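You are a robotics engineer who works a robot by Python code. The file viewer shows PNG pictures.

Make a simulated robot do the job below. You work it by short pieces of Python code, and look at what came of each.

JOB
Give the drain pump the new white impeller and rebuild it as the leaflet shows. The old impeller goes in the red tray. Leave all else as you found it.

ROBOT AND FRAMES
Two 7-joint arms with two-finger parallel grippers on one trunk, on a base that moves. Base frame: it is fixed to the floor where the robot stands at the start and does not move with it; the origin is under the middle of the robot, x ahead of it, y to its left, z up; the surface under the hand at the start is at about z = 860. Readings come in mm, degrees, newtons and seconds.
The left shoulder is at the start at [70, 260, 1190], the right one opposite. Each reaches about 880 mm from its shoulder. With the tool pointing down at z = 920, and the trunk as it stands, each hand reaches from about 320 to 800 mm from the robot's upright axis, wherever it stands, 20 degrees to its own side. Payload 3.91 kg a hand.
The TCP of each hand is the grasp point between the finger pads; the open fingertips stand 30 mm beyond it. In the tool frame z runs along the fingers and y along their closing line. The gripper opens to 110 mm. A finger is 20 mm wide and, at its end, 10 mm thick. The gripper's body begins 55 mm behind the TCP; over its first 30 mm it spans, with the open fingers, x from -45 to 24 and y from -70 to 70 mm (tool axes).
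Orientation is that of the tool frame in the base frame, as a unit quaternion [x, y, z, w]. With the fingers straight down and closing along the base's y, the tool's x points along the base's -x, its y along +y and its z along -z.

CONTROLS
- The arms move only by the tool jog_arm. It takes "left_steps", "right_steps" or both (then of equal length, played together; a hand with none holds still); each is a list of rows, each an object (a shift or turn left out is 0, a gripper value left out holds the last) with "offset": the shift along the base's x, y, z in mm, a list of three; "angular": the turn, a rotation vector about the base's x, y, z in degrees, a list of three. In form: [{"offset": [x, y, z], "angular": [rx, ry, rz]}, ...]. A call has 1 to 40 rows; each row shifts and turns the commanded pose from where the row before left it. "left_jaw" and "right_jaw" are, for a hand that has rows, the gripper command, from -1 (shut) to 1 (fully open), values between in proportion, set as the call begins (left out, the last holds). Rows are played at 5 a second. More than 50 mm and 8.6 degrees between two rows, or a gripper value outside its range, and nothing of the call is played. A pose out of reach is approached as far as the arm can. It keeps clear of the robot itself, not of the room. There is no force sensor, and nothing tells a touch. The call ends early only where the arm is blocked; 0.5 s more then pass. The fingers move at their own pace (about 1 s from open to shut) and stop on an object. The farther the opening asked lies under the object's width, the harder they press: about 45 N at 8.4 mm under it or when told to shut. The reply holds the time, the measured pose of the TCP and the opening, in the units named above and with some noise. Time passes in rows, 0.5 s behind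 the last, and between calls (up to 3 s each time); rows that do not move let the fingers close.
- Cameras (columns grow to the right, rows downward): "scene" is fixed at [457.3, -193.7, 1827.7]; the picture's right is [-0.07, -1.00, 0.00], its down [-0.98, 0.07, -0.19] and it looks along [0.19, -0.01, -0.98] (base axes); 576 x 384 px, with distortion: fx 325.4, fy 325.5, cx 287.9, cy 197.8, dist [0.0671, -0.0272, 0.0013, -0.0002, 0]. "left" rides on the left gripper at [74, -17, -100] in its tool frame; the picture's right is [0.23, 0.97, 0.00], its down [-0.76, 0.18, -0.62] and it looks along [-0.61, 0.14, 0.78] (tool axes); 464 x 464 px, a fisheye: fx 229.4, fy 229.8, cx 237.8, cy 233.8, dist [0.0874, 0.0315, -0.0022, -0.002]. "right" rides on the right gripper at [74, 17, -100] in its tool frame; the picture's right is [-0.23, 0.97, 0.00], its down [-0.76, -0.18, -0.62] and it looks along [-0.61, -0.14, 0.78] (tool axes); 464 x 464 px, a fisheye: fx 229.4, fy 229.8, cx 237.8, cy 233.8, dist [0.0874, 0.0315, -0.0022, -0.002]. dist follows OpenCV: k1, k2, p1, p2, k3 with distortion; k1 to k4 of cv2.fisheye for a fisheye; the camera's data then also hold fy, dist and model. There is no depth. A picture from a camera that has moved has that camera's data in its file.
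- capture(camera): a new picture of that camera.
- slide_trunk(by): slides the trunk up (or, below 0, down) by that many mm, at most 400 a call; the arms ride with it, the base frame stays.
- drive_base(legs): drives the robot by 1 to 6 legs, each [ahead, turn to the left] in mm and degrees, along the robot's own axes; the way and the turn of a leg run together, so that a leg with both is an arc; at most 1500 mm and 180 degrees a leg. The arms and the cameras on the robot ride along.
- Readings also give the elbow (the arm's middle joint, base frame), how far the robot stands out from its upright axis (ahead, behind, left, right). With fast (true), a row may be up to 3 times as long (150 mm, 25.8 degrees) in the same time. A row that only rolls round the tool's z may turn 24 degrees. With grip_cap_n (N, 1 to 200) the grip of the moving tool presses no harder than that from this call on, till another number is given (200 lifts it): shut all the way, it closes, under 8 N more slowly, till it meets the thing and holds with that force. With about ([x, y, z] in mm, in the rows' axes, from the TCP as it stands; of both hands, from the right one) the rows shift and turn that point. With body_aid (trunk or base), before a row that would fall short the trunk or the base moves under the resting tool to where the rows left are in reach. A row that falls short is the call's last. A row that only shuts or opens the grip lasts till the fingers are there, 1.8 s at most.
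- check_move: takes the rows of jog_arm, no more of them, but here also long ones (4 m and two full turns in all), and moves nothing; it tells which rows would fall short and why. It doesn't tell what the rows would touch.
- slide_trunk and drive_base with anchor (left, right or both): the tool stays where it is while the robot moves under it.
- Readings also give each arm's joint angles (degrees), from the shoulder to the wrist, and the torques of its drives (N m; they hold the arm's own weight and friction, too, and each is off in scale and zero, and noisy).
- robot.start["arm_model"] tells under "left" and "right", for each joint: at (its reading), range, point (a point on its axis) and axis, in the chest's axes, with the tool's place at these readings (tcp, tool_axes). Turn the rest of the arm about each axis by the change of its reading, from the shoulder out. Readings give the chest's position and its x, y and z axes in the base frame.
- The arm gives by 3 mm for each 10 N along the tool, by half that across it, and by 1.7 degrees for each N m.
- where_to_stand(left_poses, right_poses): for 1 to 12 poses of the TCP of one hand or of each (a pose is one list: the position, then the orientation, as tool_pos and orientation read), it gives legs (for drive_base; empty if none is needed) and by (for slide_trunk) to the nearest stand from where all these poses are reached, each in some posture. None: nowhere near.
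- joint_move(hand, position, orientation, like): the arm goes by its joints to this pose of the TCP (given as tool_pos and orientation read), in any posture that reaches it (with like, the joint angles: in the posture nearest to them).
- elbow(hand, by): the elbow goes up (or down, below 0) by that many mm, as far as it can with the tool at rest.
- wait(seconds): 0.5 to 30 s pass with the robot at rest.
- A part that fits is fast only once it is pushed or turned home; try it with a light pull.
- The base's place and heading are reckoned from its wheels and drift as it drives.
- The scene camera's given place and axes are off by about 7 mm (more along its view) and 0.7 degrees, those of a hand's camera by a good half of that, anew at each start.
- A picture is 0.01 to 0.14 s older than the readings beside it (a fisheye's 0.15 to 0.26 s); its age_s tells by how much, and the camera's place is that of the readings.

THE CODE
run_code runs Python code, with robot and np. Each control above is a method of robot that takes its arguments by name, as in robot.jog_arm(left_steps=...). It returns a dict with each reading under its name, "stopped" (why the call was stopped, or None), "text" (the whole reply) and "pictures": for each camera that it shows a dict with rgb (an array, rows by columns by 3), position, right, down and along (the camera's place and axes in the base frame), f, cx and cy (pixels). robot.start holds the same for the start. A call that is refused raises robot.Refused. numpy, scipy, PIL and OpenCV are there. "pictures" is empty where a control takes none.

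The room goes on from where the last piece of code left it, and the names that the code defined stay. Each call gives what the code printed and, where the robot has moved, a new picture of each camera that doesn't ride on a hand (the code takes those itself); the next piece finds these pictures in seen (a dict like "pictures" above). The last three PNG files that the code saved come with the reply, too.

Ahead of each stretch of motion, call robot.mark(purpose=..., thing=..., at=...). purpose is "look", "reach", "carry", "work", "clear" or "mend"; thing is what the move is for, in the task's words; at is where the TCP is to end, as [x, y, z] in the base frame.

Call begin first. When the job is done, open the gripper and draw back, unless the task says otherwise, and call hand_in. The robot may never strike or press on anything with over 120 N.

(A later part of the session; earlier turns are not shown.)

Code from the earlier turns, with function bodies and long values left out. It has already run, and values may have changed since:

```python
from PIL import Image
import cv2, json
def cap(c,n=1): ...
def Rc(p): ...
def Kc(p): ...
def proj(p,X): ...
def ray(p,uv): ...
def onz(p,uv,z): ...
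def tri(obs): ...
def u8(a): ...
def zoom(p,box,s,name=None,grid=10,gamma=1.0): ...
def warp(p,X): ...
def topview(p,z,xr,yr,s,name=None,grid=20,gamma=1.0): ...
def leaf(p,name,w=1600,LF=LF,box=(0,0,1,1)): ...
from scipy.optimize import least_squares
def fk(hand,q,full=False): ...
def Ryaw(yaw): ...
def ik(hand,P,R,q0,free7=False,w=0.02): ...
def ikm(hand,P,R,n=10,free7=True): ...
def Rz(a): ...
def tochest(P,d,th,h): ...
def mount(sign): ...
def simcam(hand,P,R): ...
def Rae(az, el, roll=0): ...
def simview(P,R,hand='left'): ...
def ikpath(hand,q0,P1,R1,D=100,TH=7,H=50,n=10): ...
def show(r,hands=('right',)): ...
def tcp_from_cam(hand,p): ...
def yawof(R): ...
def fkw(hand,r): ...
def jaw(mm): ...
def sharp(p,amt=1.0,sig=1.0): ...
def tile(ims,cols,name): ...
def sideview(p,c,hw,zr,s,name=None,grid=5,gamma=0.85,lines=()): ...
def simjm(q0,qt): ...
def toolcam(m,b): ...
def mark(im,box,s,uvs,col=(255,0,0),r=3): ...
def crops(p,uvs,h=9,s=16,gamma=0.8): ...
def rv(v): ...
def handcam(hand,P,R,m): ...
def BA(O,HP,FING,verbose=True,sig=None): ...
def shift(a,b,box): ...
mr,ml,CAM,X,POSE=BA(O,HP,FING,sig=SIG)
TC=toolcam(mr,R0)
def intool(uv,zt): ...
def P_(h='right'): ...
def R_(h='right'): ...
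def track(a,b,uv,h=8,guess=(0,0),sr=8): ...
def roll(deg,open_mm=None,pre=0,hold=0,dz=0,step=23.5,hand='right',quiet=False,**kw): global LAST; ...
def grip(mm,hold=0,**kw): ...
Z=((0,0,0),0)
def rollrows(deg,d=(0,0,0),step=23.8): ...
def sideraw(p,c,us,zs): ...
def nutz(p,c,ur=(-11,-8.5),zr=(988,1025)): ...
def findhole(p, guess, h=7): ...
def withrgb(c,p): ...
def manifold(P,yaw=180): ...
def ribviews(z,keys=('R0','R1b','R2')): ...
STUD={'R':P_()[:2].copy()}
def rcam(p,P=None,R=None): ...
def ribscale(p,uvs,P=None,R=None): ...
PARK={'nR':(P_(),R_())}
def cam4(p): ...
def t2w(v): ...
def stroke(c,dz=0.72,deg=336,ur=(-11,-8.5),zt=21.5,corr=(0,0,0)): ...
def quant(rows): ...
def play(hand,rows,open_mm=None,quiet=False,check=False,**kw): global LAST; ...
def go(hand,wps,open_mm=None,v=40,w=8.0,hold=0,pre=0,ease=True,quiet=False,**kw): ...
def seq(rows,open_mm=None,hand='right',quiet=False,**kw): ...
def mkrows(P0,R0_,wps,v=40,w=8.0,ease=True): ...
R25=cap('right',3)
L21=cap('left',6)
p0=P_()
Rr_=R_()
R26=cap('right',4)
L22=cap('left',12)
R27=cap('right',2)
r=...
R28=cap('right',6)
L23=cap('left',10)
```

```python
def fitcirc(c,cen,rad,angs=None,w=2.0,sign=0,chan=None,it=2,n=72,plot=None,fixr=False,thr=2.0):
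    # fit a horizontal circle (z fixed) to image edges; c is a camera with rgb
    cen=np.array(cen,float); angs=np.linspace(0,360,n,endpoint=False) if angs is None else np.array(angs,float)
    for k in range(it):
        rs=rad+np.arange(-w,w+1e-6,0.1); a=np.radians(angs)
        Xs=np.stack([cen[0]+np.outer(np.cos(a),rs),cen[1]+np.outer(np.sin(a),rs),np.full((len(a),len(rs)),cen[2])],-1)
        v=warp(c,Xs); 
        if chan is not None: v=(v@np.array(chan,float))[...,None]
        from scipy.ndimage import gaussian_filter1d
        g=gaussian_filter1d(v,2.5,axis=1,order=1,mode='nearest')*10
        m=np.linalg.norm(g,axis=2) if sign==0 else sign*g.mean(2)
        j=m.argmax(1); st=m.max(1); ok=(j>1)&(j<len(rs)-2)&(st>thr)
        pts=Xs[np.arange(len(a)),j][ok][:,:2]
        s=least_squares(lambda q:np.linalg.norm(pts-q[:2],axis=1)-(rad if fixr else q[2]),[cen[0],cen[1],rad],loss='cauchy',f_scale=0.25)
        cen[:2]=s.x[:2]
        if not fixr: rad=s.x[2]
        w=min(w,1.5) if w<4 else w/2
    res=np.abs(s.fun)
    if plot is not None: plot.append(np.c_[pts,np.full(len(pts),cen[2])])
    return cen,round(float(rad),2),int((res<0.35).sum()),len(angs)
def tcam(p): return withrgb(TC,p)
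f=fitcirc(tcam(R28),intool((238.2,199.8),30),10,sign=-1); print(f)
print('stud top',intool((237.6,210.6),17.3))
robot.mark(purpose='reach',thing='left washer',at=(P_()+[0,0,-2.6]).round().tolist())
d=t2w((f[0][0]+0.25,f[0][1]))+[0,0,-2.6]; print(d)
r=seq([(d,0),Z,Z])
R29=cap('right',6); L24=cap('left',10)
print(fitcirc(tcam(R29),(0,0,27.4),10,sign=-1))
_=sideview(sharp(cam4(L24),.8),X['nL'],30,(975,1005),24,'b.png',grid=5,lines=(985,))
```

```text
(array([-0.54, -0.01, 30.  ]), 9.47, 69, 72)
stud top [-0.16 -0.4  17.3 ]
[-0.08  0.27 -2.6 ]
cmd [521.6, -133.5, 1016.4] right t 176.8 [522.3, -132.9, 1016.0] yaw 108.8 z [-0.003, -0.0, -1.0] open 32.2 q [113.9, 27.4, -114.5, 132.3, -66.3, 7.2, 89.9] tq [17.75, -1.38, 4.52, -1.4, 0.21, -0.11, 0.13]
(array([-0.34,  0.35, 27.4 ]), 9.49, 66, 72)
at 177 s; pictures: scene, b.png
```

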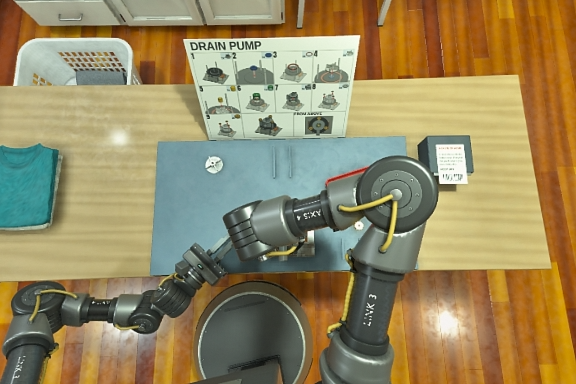

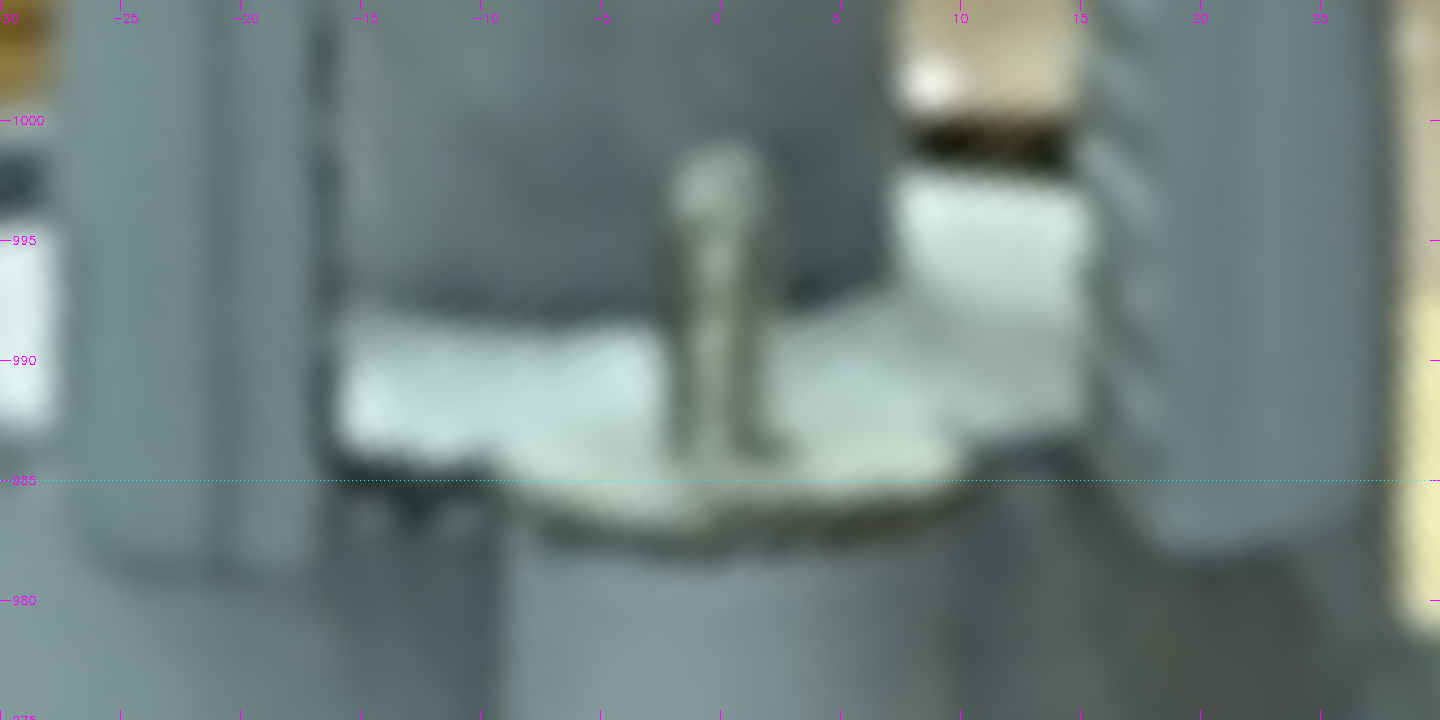

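```python
robot.mark(purpose='carry',thing='left washer',at=[481,-351,905])
r=seq([Z,Z],open_mm=0,grip_cap_n=8)
R30=cap('right',4); L25=cap('left',6)
r=seq([((0,0,1.5),0),((0,0,2.5),0),Z,Z])
R31=cap('right',6); L26=cap('left',8)
print(fitcirc(tcam(R30),(0,0,27.9),9.5,sign=-1),fitcirc(tcam(R31),(0,0,27.9),9.5,sign=-1))
tile([sideview(sharp(cam4(p),.8),X['nL'],25,(975,1005),17,grid=5,lines=(985,)) for p in (L25,L26)],2,'b.png')
tile([zoom(p,(205,170,275,230),12,grid=5) for p in (R30,R31)],2,'a.png')
```

```text
cmd [521.6, -133.5, 1016.4] right t 179.0 [522.1, -133.0, 1016.2] yaw 109.0 z [0.001, 0.002, -1.0] open 18.4 q [113.9, 27.5, -114.5, 132.4, -66.3, 7.2, 89.9] tq [18.01, -1.54, 4.38, -1.46, 0.38, 0.18, 0.1]
cmd [521.6, -133.5, 1020.4] right t 179.9 [521.9, -132.8, 1020.5] yaw 108.7 z [0.001, 0.002, -1.0] open 18.4 q [114.4, 27.4, -114.1, 132.5, -66.5, 7.9, 90.2] tq [18.18, -1.7, 5.12, -1.08, 0.83, 0.38, 0.15]
(array([-1.24, -0.2 , 27.9 ]), 9.51, 51, 72) (array([-1.27, -0.2 , 27.9 ]), 9.47, 49, 72)
at 180 s; pictures: scene, b.png, a.png
```

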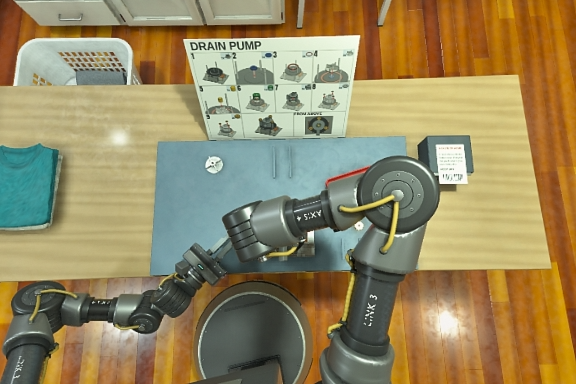

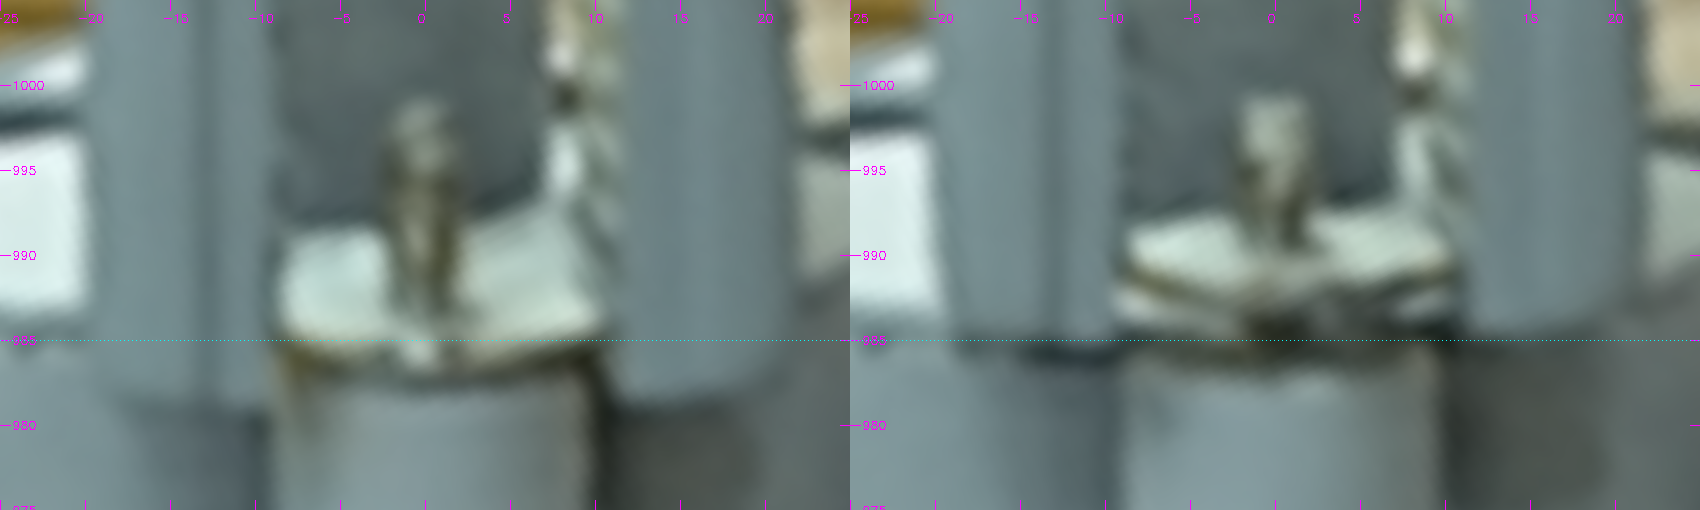

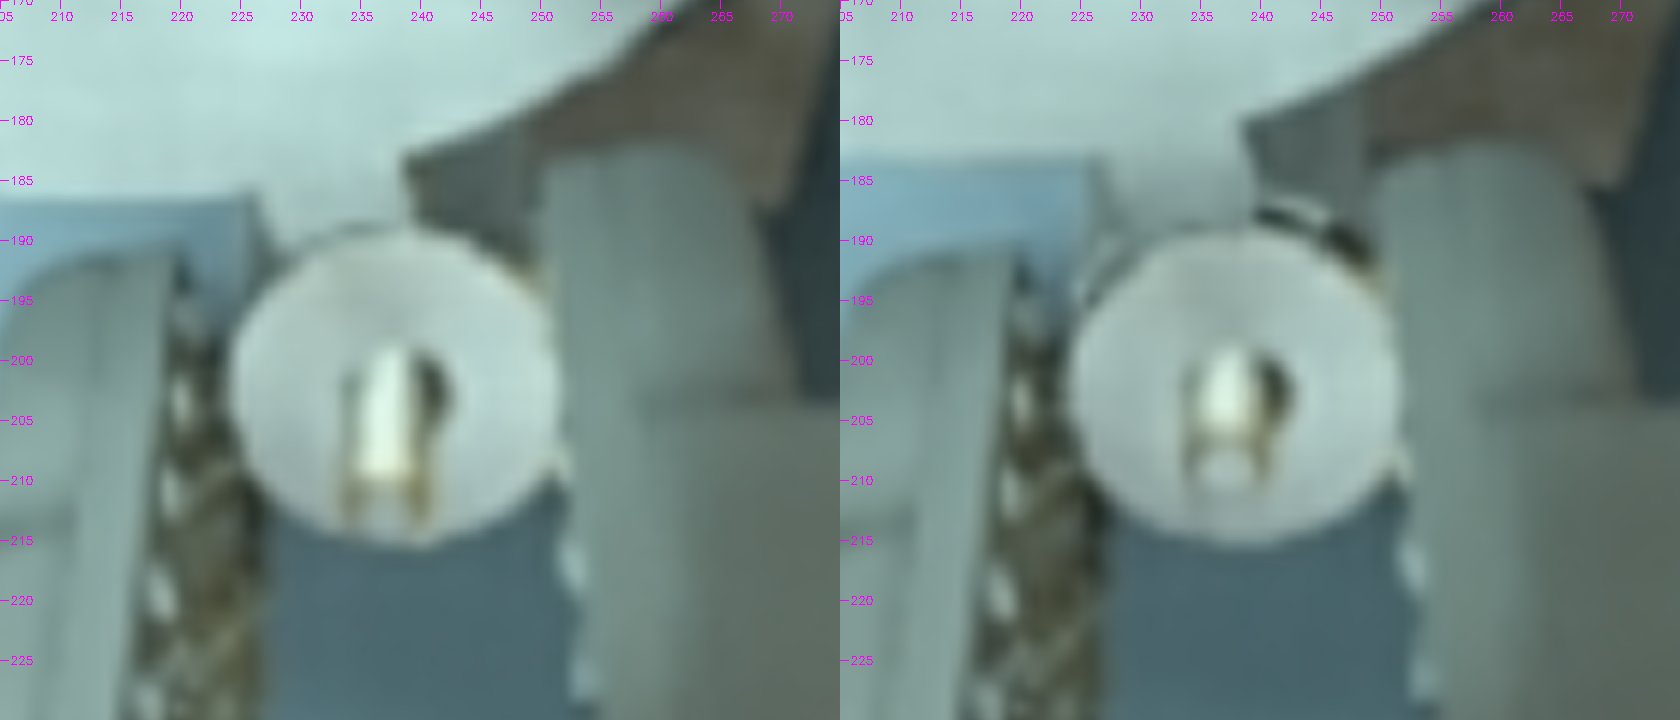

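```python
WSH={'L':P_()-[0,0,4]}
p0=P_(); Rr_=R_()
r=go('right',[(p0+[0,0,13],Rr_,6),(p0+[0,0,35],Rr_,14),(np.array([515,-190,1066]),Ryaw(124),40),(np.array([495,-305,1050]),Ryaw(150),42),(np.array([482,-346,990]),Ryaw(170),42),(np.array([481,-350,940]),Ryaw(176.8),30),(np.array([481,-350,913]),Ryaw(176.8),12)],hold=3)
R32=cap('right',6)
print(fitcirc(tcam(R32),(-1,0,27.9),9.5))
def toolview(p,zt,xr=(-45,45),yr=(-35,35),s=12,name=None,gamma=1.0,grid=5):
    # rectified view on the tool plane z=zt; +x up, +y right
    xs=xr[1]-np.arange(int((xr[1]-xr[0])*s))/s; ys=yr[0]+np.arange(int((yr[1]-yr[0])*s))/s
    Y,Xx=np.meshgrid(ys,xs); im=warp(tcam(p),np.stack([Xx,Y,np.full_like(Y,zt)],-1))
    im=u8(255*(np.clip(im,0,255)/255)**gamma).copy()
    for x in range(int(np.ceil(xr[0]/grid))*grid,int(xr[1]),grid):
        k=int(round((xr[1]-x)*s)); cv2.line(im,(0,k),(8,k),(255,0,255),1); cv2.putText(im,str(x),(10,k+4),0,0.4,(255,0,255),1)
    for y in range(int(np.ceil(yr[0]/grid))*grid,int(yr[1]),grid):
        k=int(round((y-yr[0])*s)); cv2.line(im,(k,0),(k,8),(255,0,255),1); cv2.putText(im,str(y),(k-8,20),0,0.4,(255,0,255),1)
    k=int(round(xr[1]*s)); j=int(round(-yr[0]*s))
    if 0<=k<im.shape[0]: im[k,::6]=(0,255,255)
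    if 0<=j<im.shape[1]: im[::6,j]=(0,255,255)
    if name: Image.fromarray(im).save(name)
    return im
_=toolview(R32,37.4,(-45,45),(-30,115),10,'a.png',0.8)
```

```text
cmd [481.0, -350.0, 913.0] right t 184.0 [479.1, -351.2, 913.4] yaw 176.7 z [-0.002, -0.002, -1.0] open 18.4 q [106.6, 65.8, -129.0, 135.5, -68.2, -11.9, -14.6] tq [12.6, -3.18, 4.02, 0.9, 0.19, -0.07, 0.09]
(array([-0.52, -0.47, 27.9 ]), 9.58, 34, 72)
at 184 s; pictures: scene, a.png
```

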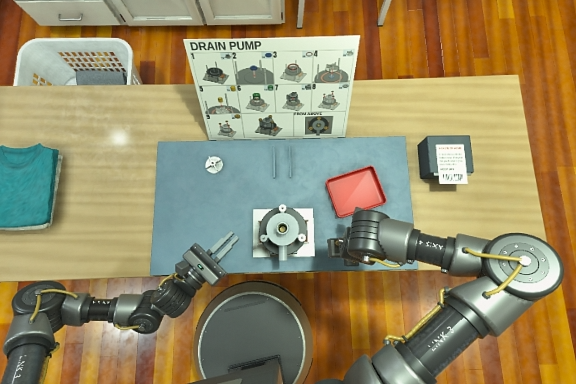

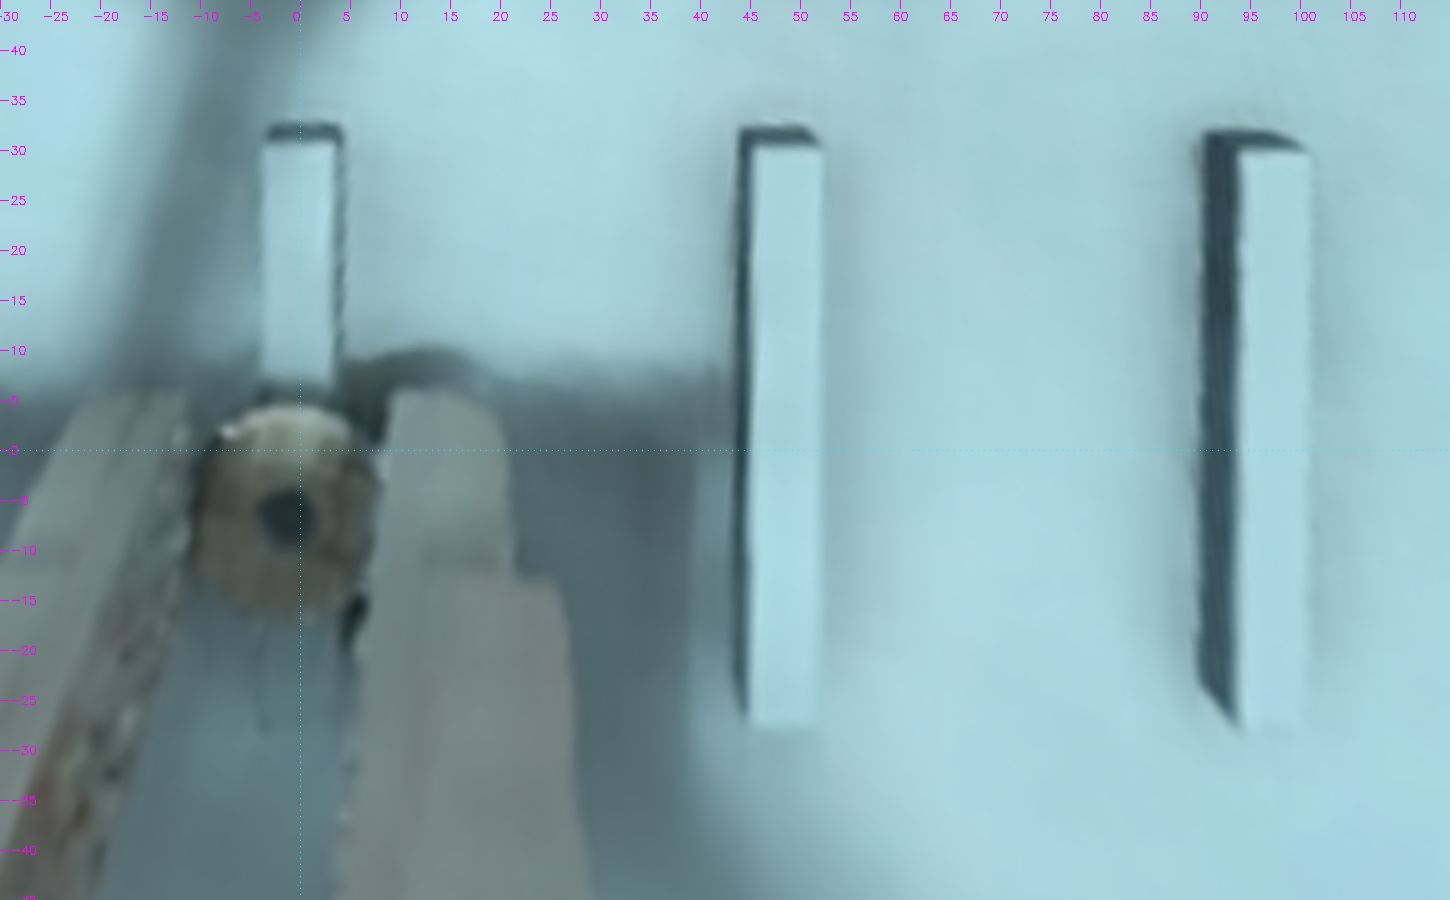

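```python
r=go('right',[(P_()+[0,0,-6],R_(),4),(P_()+[0,0,-9.6],R_(),2)],hold=2,ease=False)
R33=cap('right',4)
print(np.array(r['right_tool_pos'])-P_(),fkw('right',r)[0]-P_(),tcp_from_cam('right',R33)[0]-P_())
print(track(R32,R33,(238,202),h=10,sr=3))
robot.mark(purpose='clear',thing='left washer',at=[481,-350,940])
r=seq([Z,Z],open_mm=30)
R34=cap('right',4)
print(track(R33,R34,(238,202),h=7,sr=3))
tile([toolview(p,27.9,(-35,35),(-30,30),10,gamma=.8) for p in (R32,R33,R34)],3,'a.png')
```

```text
cmd [481.0, -350.0, 903.4] right t 185.3 [479.4, -350.1, 904.1] yaw 176.7 z [-0.002, -0.002, -1.0] open 18.4 q [104.9, 65.5, -129.1, 134.5, -67.1, -13.1, -15.5] tq [12.34, -2.9, 3.64, 0.76, 0.16, 0.03, 0.1]
[-1.6 -0.1  0.7] [0.03 0.31 2.09] [-0.61 -1.32  1.3 ]
(237.9, 201.84)
cmd [481.0, -350.0, 903.4] right t 186.3 [480.0, -350.1, 905.2] yaw 176.7 z [-0.002, -0.002, -1.0] open 30.1 q [104.7, 65.5, -129.2, 134.4, -67.0, -13.2, -15.6] tq [12.16, -3.33, 4.03, 0.74, 0.19, -0.08, 0.1]
(237.86, 203.18)
at 186 s; pictures: scene, a.png
```

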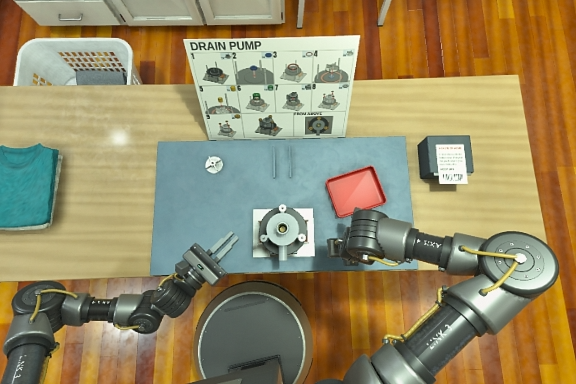

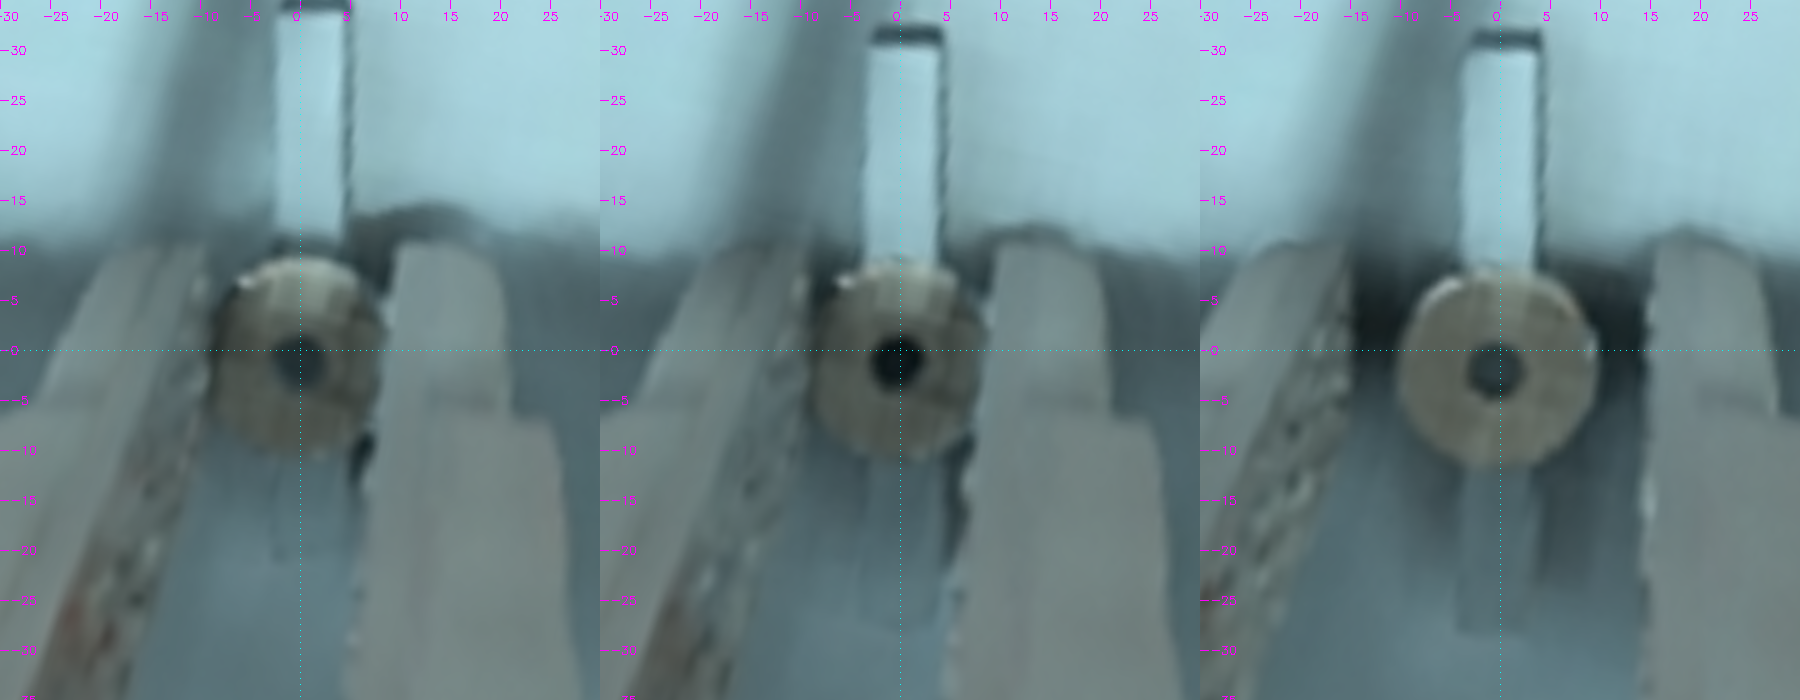

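```python
PARK['wL']=(P_(),R_())
robot.mark(purpose='reach',thing='right washer',at=[514,-231,1017])
r=go('right',[(P_()+[0,0,20],R_(),16),((484,-345,1000),Ryaw(150),42),((497,-295,1052),Ryaw(112),42),((513.8,-240,1052),Ryaw(80),40),((513.8,-231.4,1042),Ryaw(74),20),((513.8,-231.4,1019.3),Ryaw(74),10)],hold=3)
R35=cap('right',6); L27=cap('left',10)
print(fitcirc(tcam(R35),(0,0,30),9.5,sign=-1,w=3))
_=toolview(R35,30,(-25,25),(-30,30),15,'a.png')
_=sideview(sharp(cam4(L27),.8),X['nR'],30,(975,1005),24,'b.png',grid=5,lines=(985,))
```

```text
cmd [513.8, -231.4, 1019.3] right t 190.6 [514.1, -232.0, 1019.4] yaw 73.9 z [-0.001, 0.004, -1.0] open 30.1 q [119.5, 43.5, -121.1, 138.4, -67.7, 6.7, 113.4] tq [16.06, -3.28, 4.07, -1.39, 0.16, -0.01, 0.07]
(array([ 0.27, -1.27, 30.  ]), 9.5, 65, 72)
at 191 s; pictures: scene, a.png, b.png
```

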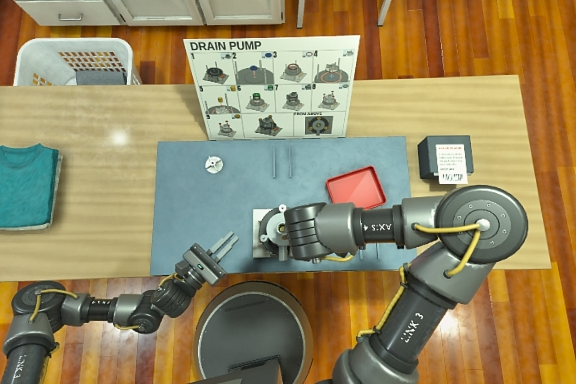

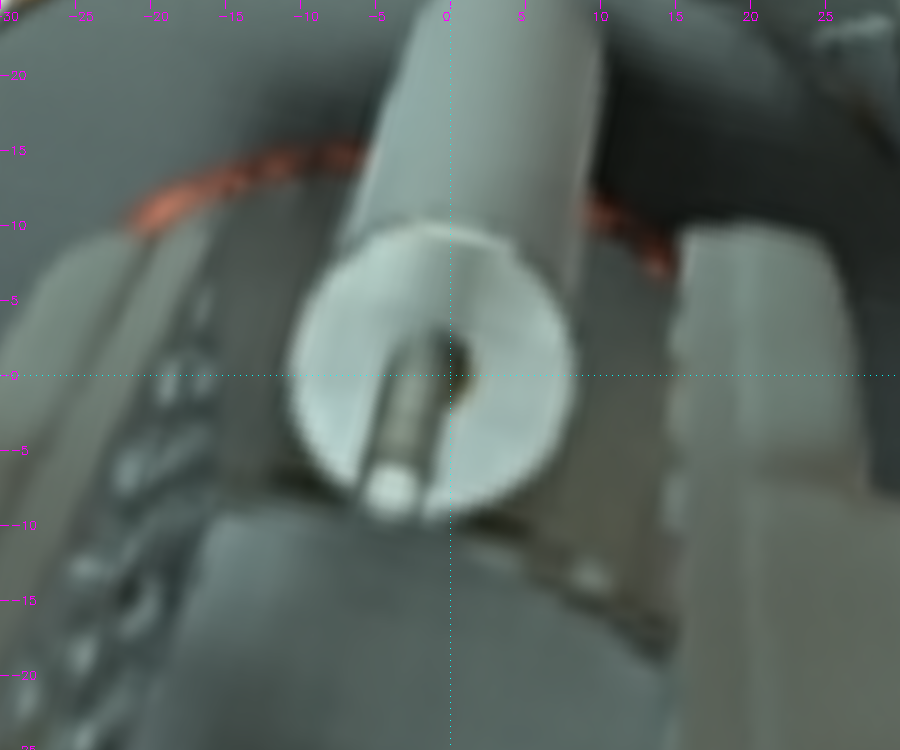

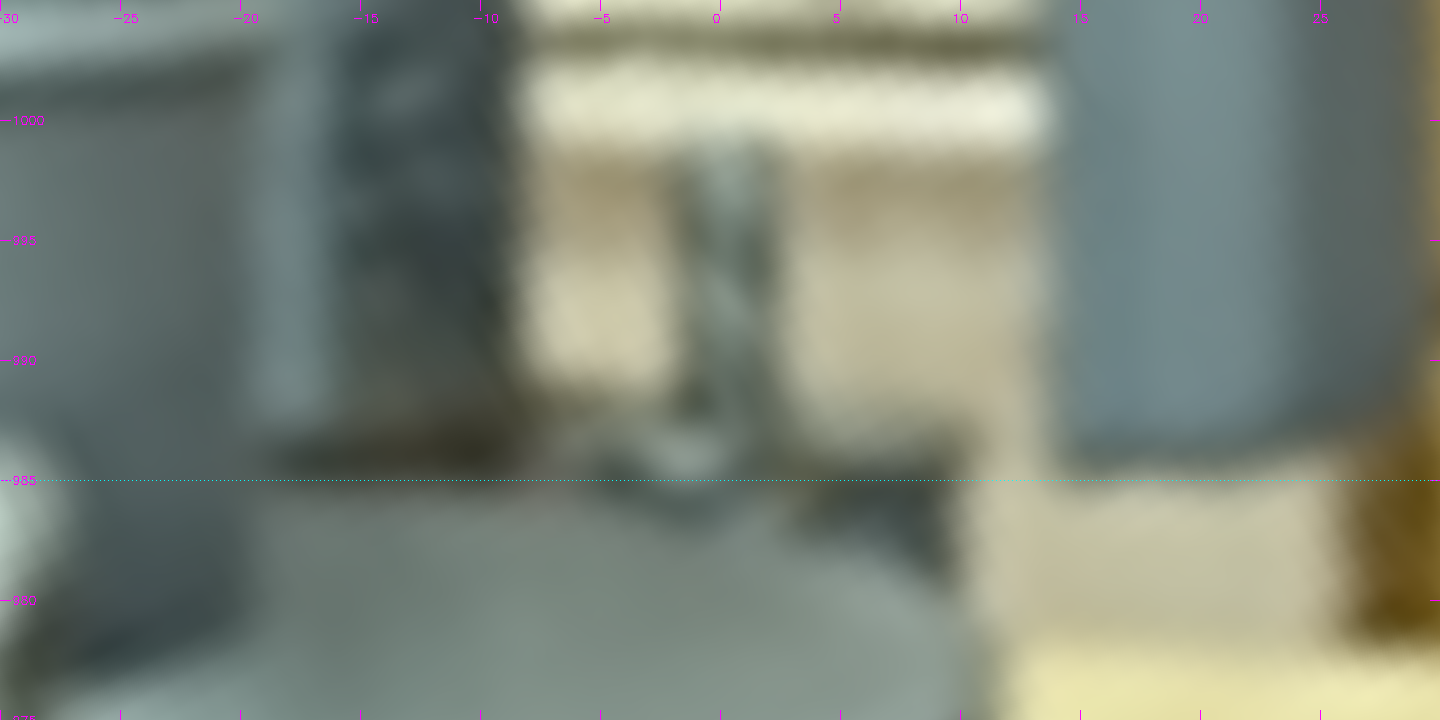

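```python
d=t2w((0.2,-1.4))+[0,0,-2.9]
r=seq([(d,0),Z,Z]); R36=cap('right',4); L28=cap('left',6)
f=fitcirc(tcam(R36),(0,0,27.5),9.5,sign=-1); print(f)
if np.abs(f[0][:2]).max()<1.0:
    robot.mark(purpose='carry',thing='right washer',at=[478,-400,904])
    r=seq([Z,Z],open_mm=0,grip_cap_n=8); WSH['R']=P_()
    r=seq([((0,0,1.5),0),((0,0,2.5),0),Z,Z])
    R37=cap('right',6); L29=cap('left',8)
    print(fitcirc(tcam(R37),(0,0,27.5),9.5,sign=-1))
    tile([sideview(sharp(cam4(p),.8),X['nR'],25,(975,1005),17,grid=5,lines=(985,)) for p in (L28,L29)],2,'b.png')
    tile([toolview(p,27.5,(-20,20),(-25,25),15) for p in (R36,R37)],2,'a.png')
```

```text
cmd [515.1, -232.0, 1016.4] right t 191.3 [514.9, -232.2, 1017.7] yaw 73.9 z [-0.001, 0.004, -1.0] open 30.1 q [119.1, 43.7, -121.3, 138.1, -67.8, 6.3, 112.9] tq [15.57, -3.28, 4.21, -1.8, 0.2, -0.09, 0.16]
(array([-0.42,  0.09, 27.5 ]), 9.46, 62, 72)
cmd [515.1, -232.0, 1016.4] right t 193.1 [515.3, -231.9, 1017.7] yaw 73.9 z [-0.001, 0.004, -1.0] open 18.7 q [119.0, 43.6, -121.3, 137.9, -67.7, 6.3, 112.9] tq [16.14, -3.48, 4.28, -1.79, 0.18, 0.04, 0.08]
cmd [515.1, -232.0, 1020.4] right t 194.3 [513.7, -231.6, 1020.7] yaw 73.9 z [-0.001, 0.004, -1.0] open 18.1 q [119.6, 43.8, -121.0, 138.1, -68.0, 7.0, 113.0] tq [15.65, -4.24, 4.11, -1.74, 0.21, -0.02, 0.05]
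(array([-0.15, -0.18, 27.5 ]), 9.43, 38, 72)
at 194 s; pictures: scene, b.png, a.png
```

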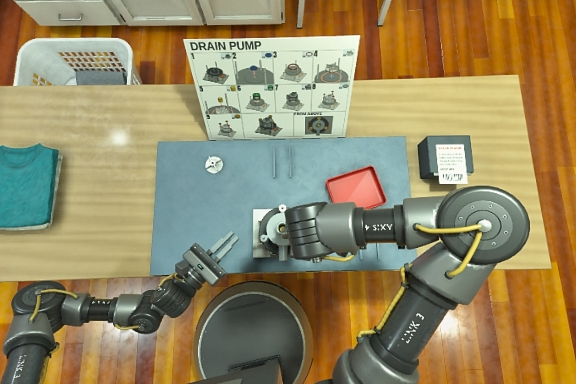

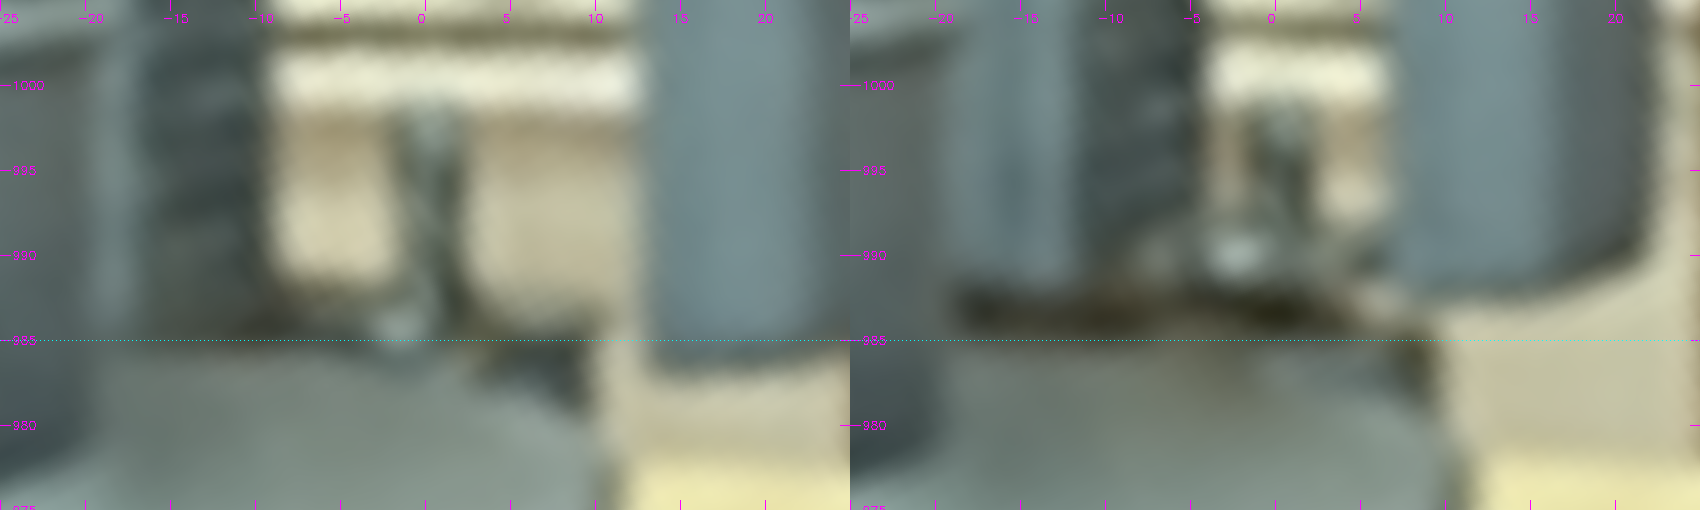

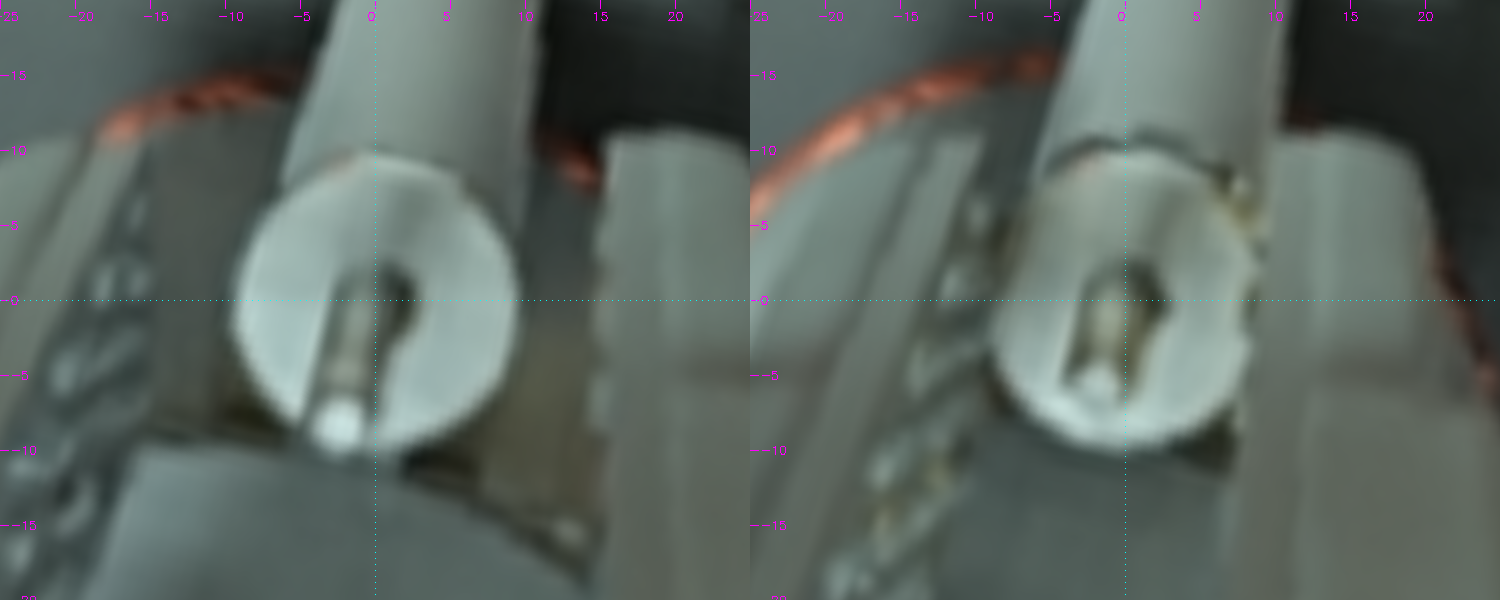

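```python
p0=P_(); Rr_=R_()
r=go('right',[(p0+[0,0,13],Rr_,6),(p0+[0,0,30],Rr_,14),(np.array([505,-285,1055]),Ryaw(100),40),(np.array([486,-375,1010]),Ryaw(140),42),(np.array([478.5,-398,955]),Ryaw(170),42),(np.array([478.2,-400,932]),Ryaw(176.8),30),(np.array([478.2,-400,911]),Ryaw(176.8),10)],hold=3)
R38=cap('right',5)
tile([toolview(R38,37,(-40,40),(-65,30),10,gamma=.8),toolview(R38,28,(-40,40),(-25,25),10,gamma=.8)],2,'a.png')
```

```text
cmd [478.2, -400.0, 911.0] right t 199.0 [476.7, -398.6, 910.3] yaw 176.7 z [-0.004, -0.004, -1.0] open 18.2 q [108.4, 75.0, -129.9, 131.0, -70.2, -10.5, -27.2] tq [10.93, -4.44, 4.36, 0.28, 0.14, -0.01, 0.15]
at 199 s; pictures: scene, a.png
```

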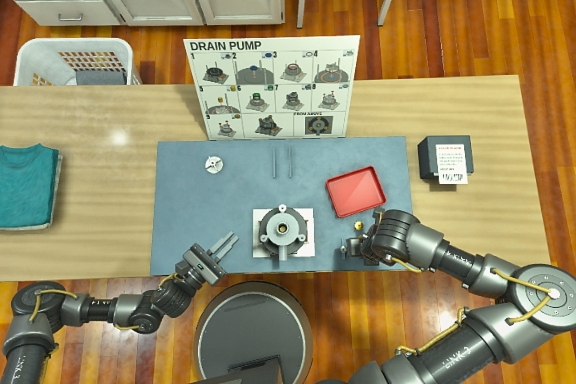

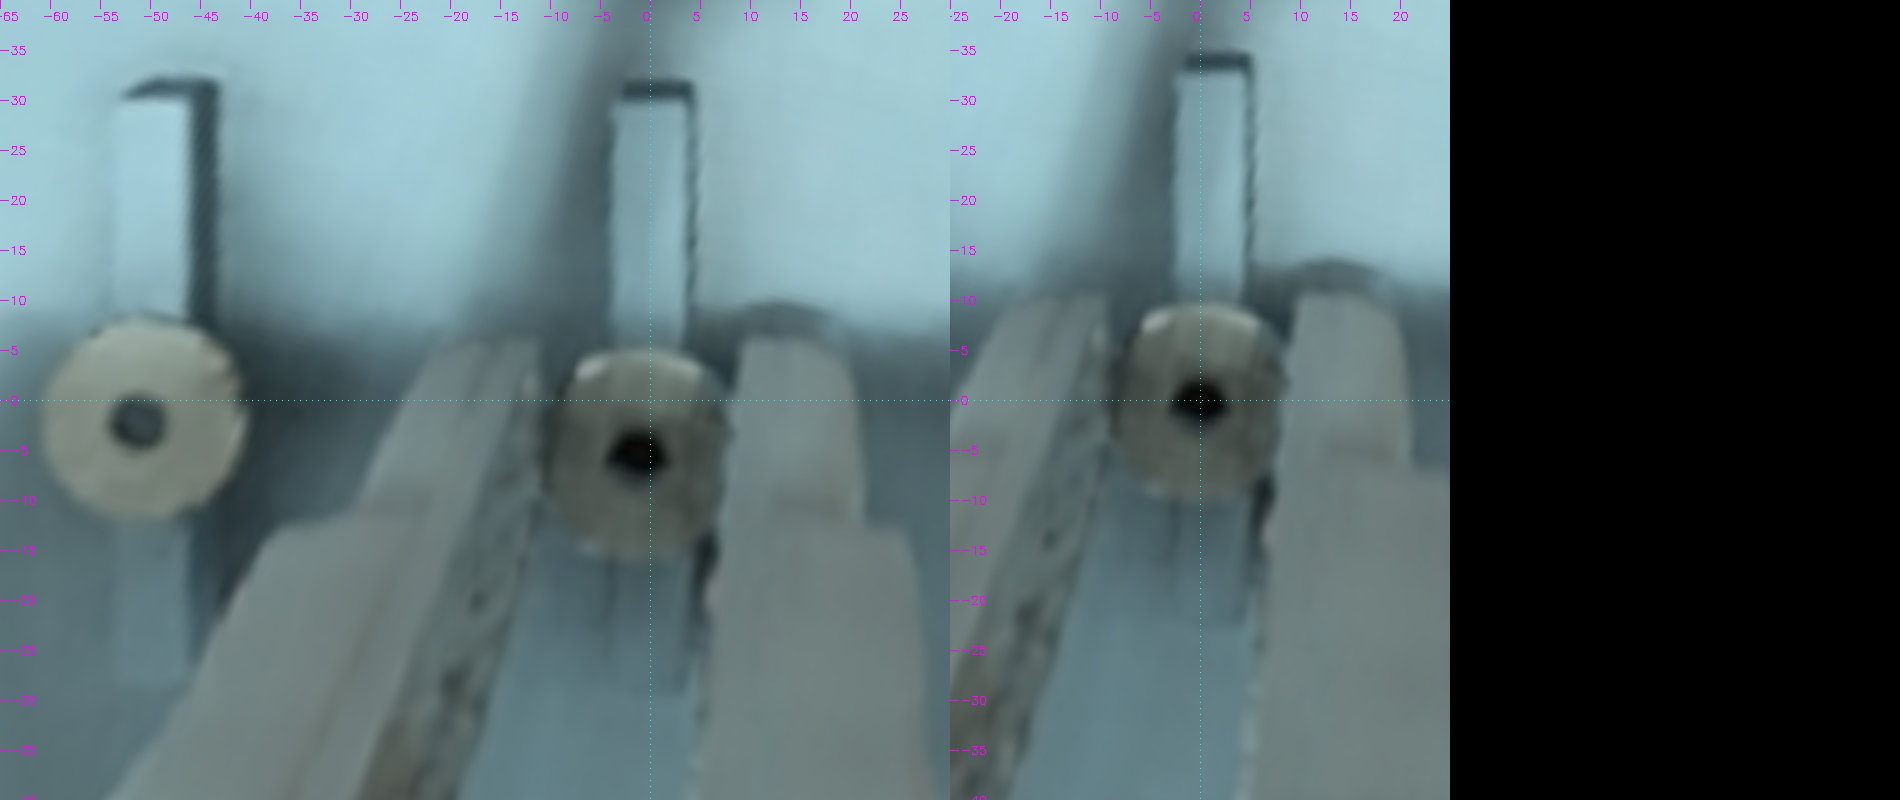

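```python
r=go('right',[(P_()+[0,0,-6.3],R_(),2.2)],hold=2,ease=False)
R39=cap('right',3); PARK['wR']=(P_(),R_())
robot.mark(purpose='clear',thing='right washer',at=[478,-400,930])
r=seq([Z,Z],open_mm=30)
R40=cap('right',3)
robot.mark(purpose='reach',thing='far washer',at=[594,-188,1017])
r=go('right',[(P_()+[0,0,20],R_(),16),((495,-380,1000),Ryaw(174),42),((550,-290,1056),Ryaw(168),45),((590,-200,1054),Ryaw(163),42),((593.8,-188,1042),Ryaw(162),20),((593.8,-188,1019.8),Ryaw(162),10)],hold=3)
R41=cap('right',6); L30=cap('left',10)
print(fitcirc(tcam(R41),(0,0,30),9.5,sign=-1,w=3))
tile([toolview(R39,28,(-25,25),(-25,25),12),toolview(R40,28,(-25,25),(-25,25),12),toolview(R41,30,(-25,25),(-25,25),12)],3,'a.png')
_=sideview(sharp(cam4(L30),.8),X['nF'],30,(975,1005),24,'b.png',grid=5,lines=(985,))
```

```text
cmd [478.2, -400.0, 904.7] right t 200.5 [476.2, -399.5, 904.8] yaw 176.7 z [-0.006, -0.004, -1.0] open 18.2 q [107.1, 75.1, -128.9, 130.6, -70.3, -10.7, -27.5] tq [11.36, -4.72, 4.56, 0.56, 0.36, -0.03, 0.12]
cmd [478.2, -400.0, 904.7] right t 201.3 [477.2, -400.7, 904.7] yaw 176.7 z [-0.006, -0.002, -1.0] open 30.1 q [107.2, 75.1, -128.6, 130.6, -70.4, -10.5, -27.5] tq [10.92, -4.02, 4.44, 0.33, 0.2, -0.09, 0.06]
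cmd [593.8, -188.0, 1019.8] right t 204.6 [593.2, -189.4, 1020.4] yaw 161.8 z [0.001, 0.004, -1.0] open 30.1 q [114.9, 35.3, -118.9, 119.4, -68.0, 10.9, 16.2] tq [18.93, -1.74, 4.91, -2.12, 0.17, -0.05, 0.08]
(array([ 2.67, -1.21, 30.  ]), 9.66, 37, 72)
at 205 s; pictures: scene, a.png, b.png
```

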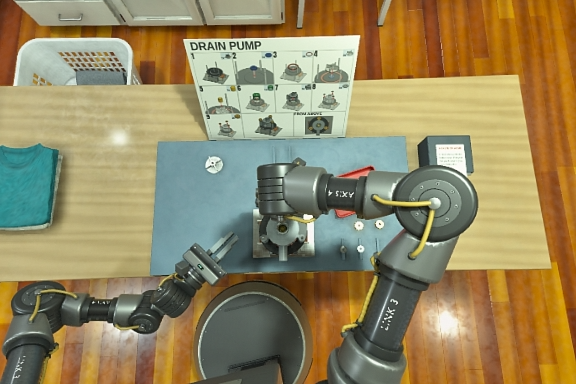

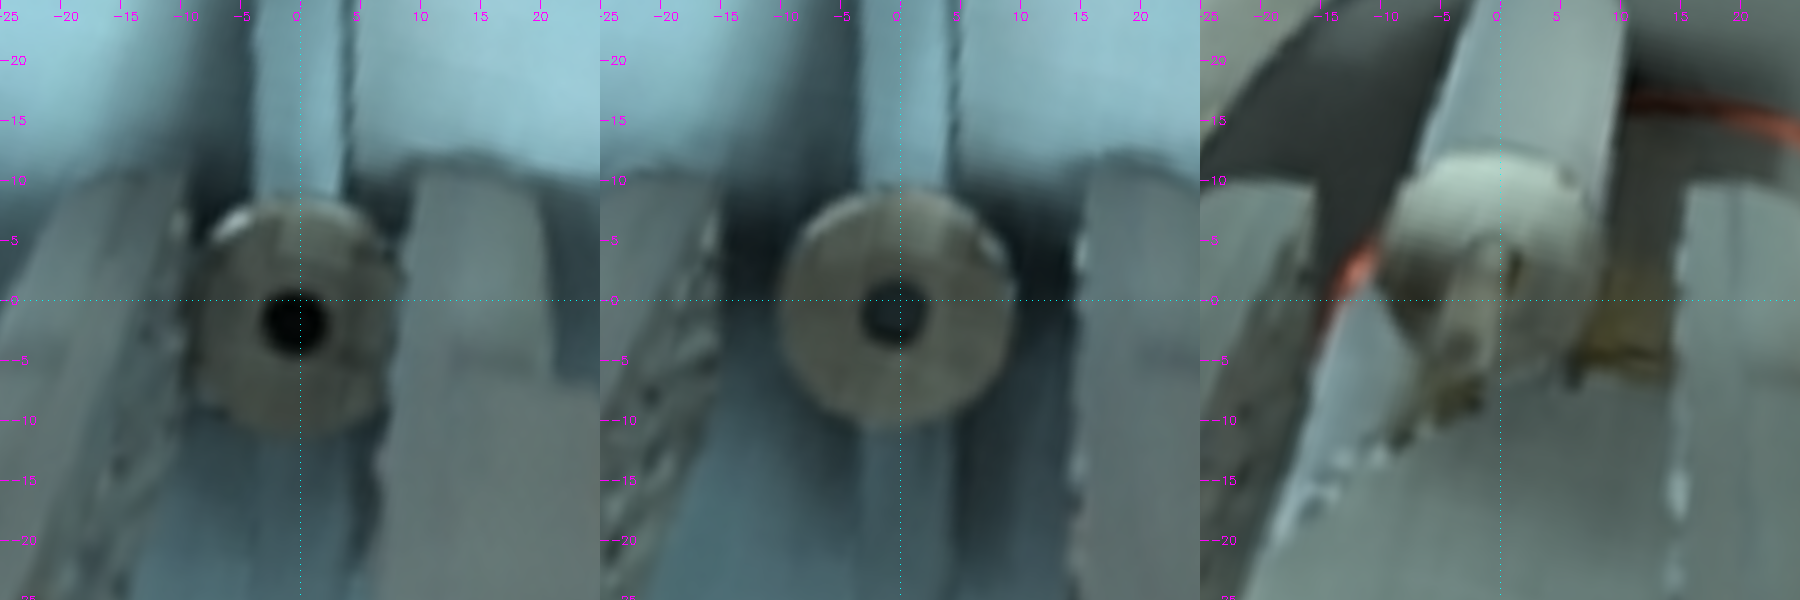

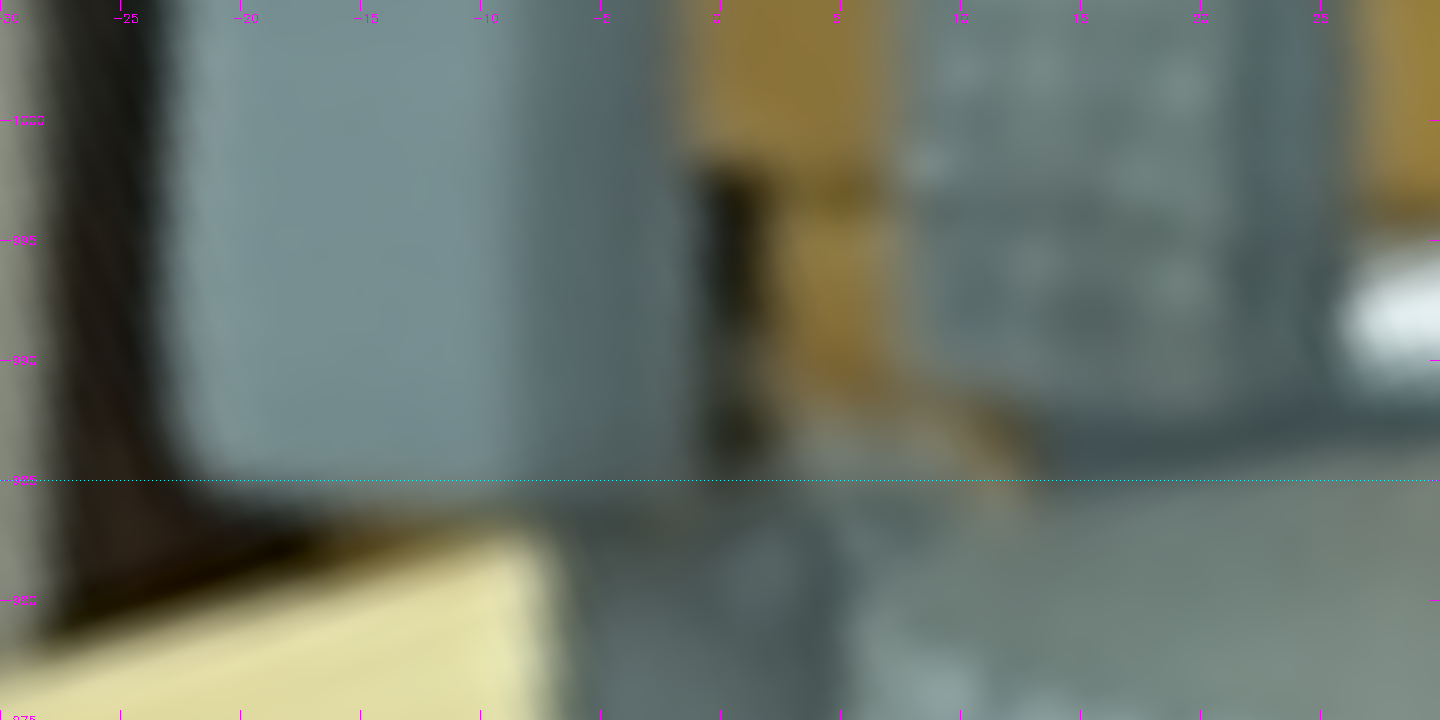

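```python
r=seq([((2.4,0.55,-3.1),0),Z,Z]); R42=cap('right',4); L31=cap('left',6)
f=fitcirc(tcam(R42),(0,0,27.7),9.5,fixr=True); print(f)
if np.abs(f[0][:2]).max()<1.1:
    robot.mark(purpose='carry',thing='far washer',at=[475.4,-450,905])
    r=seq([Z,Z],open_mm=0,grip_cap_n=8); WSH['F']=P_()
    r=seq([((0,0,1.5),0),((0,0,2.5),0),Z,Z])
    R43=cap('right',6); L32=cap('left',8)
    print(fitcirc(tcam(R43),(0,0,27.7),9.5,fixr=True))
    tile([sideview(sharp(cam4(p),.8),X['nF'],25,(975,1005),17,grid=5,lines=(985,)) for p in (L31,L32)],2,'b.png')
    tile([toolview(p,27.7,(-20,20),(-25,25),15,gamma=.8) for p in (R42,R43)],2,'a.png')
else:
    _=toolview(R42,27.7,(-20,20),(-25,25),15,'a.png',.8); _=sideview(sharp(cam4(L31),.8),X['nF'],25,(975,1005),17,'b.png',grid=5,lines=(985,))
```

```text
cmd [596.2, -187.4, 1016.7] right t 205.3 [594.4, -187.8, 1018.1] yaw 161.8 z [0.001, 0.004, -1.0] open 30.1 q [114.5, 35.1, -119.0, 118.7, -67.9, 10.7, 15.7] tq [18.97, -2.65, 4.96, -2.03, 0.18, -0.1, 0.11]
(array([ 0.93,  0.49, 27.7 ]), 9.5, 43, 72)
cmd [596.2, -187.4, 1016.7] right t 207.4 [594.7, -187.8, 1017.3] yaw 161.8 z [0.001, 0.004, -1.0] open 18.2 q [114.4, 35.1, -119.0, 118.7, -67.9, 10.6, 15.7] tq [18.97, -1.88, 4.93, -2.12, 0.21, -0.02, 0.09]
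cmd [596.2, -187.4, 1020.7] right t 208.3 [594.4, -187.1, 1021.4] yaw 161.8 z [0.001, 0.004, -1.0] open 18.2 q [114.8, 35.1, -118.7, 118.7, -68.2, 11.2, 15.8] tq [19.04, -2.8, 4.95, -2.4, 0.26, -0.13, 0.1]
(array([ 1.08, -0.43, 27.7 ]), 9.5, 35, 72)
at 208 s; pictures: scene, b.png, a.png
```

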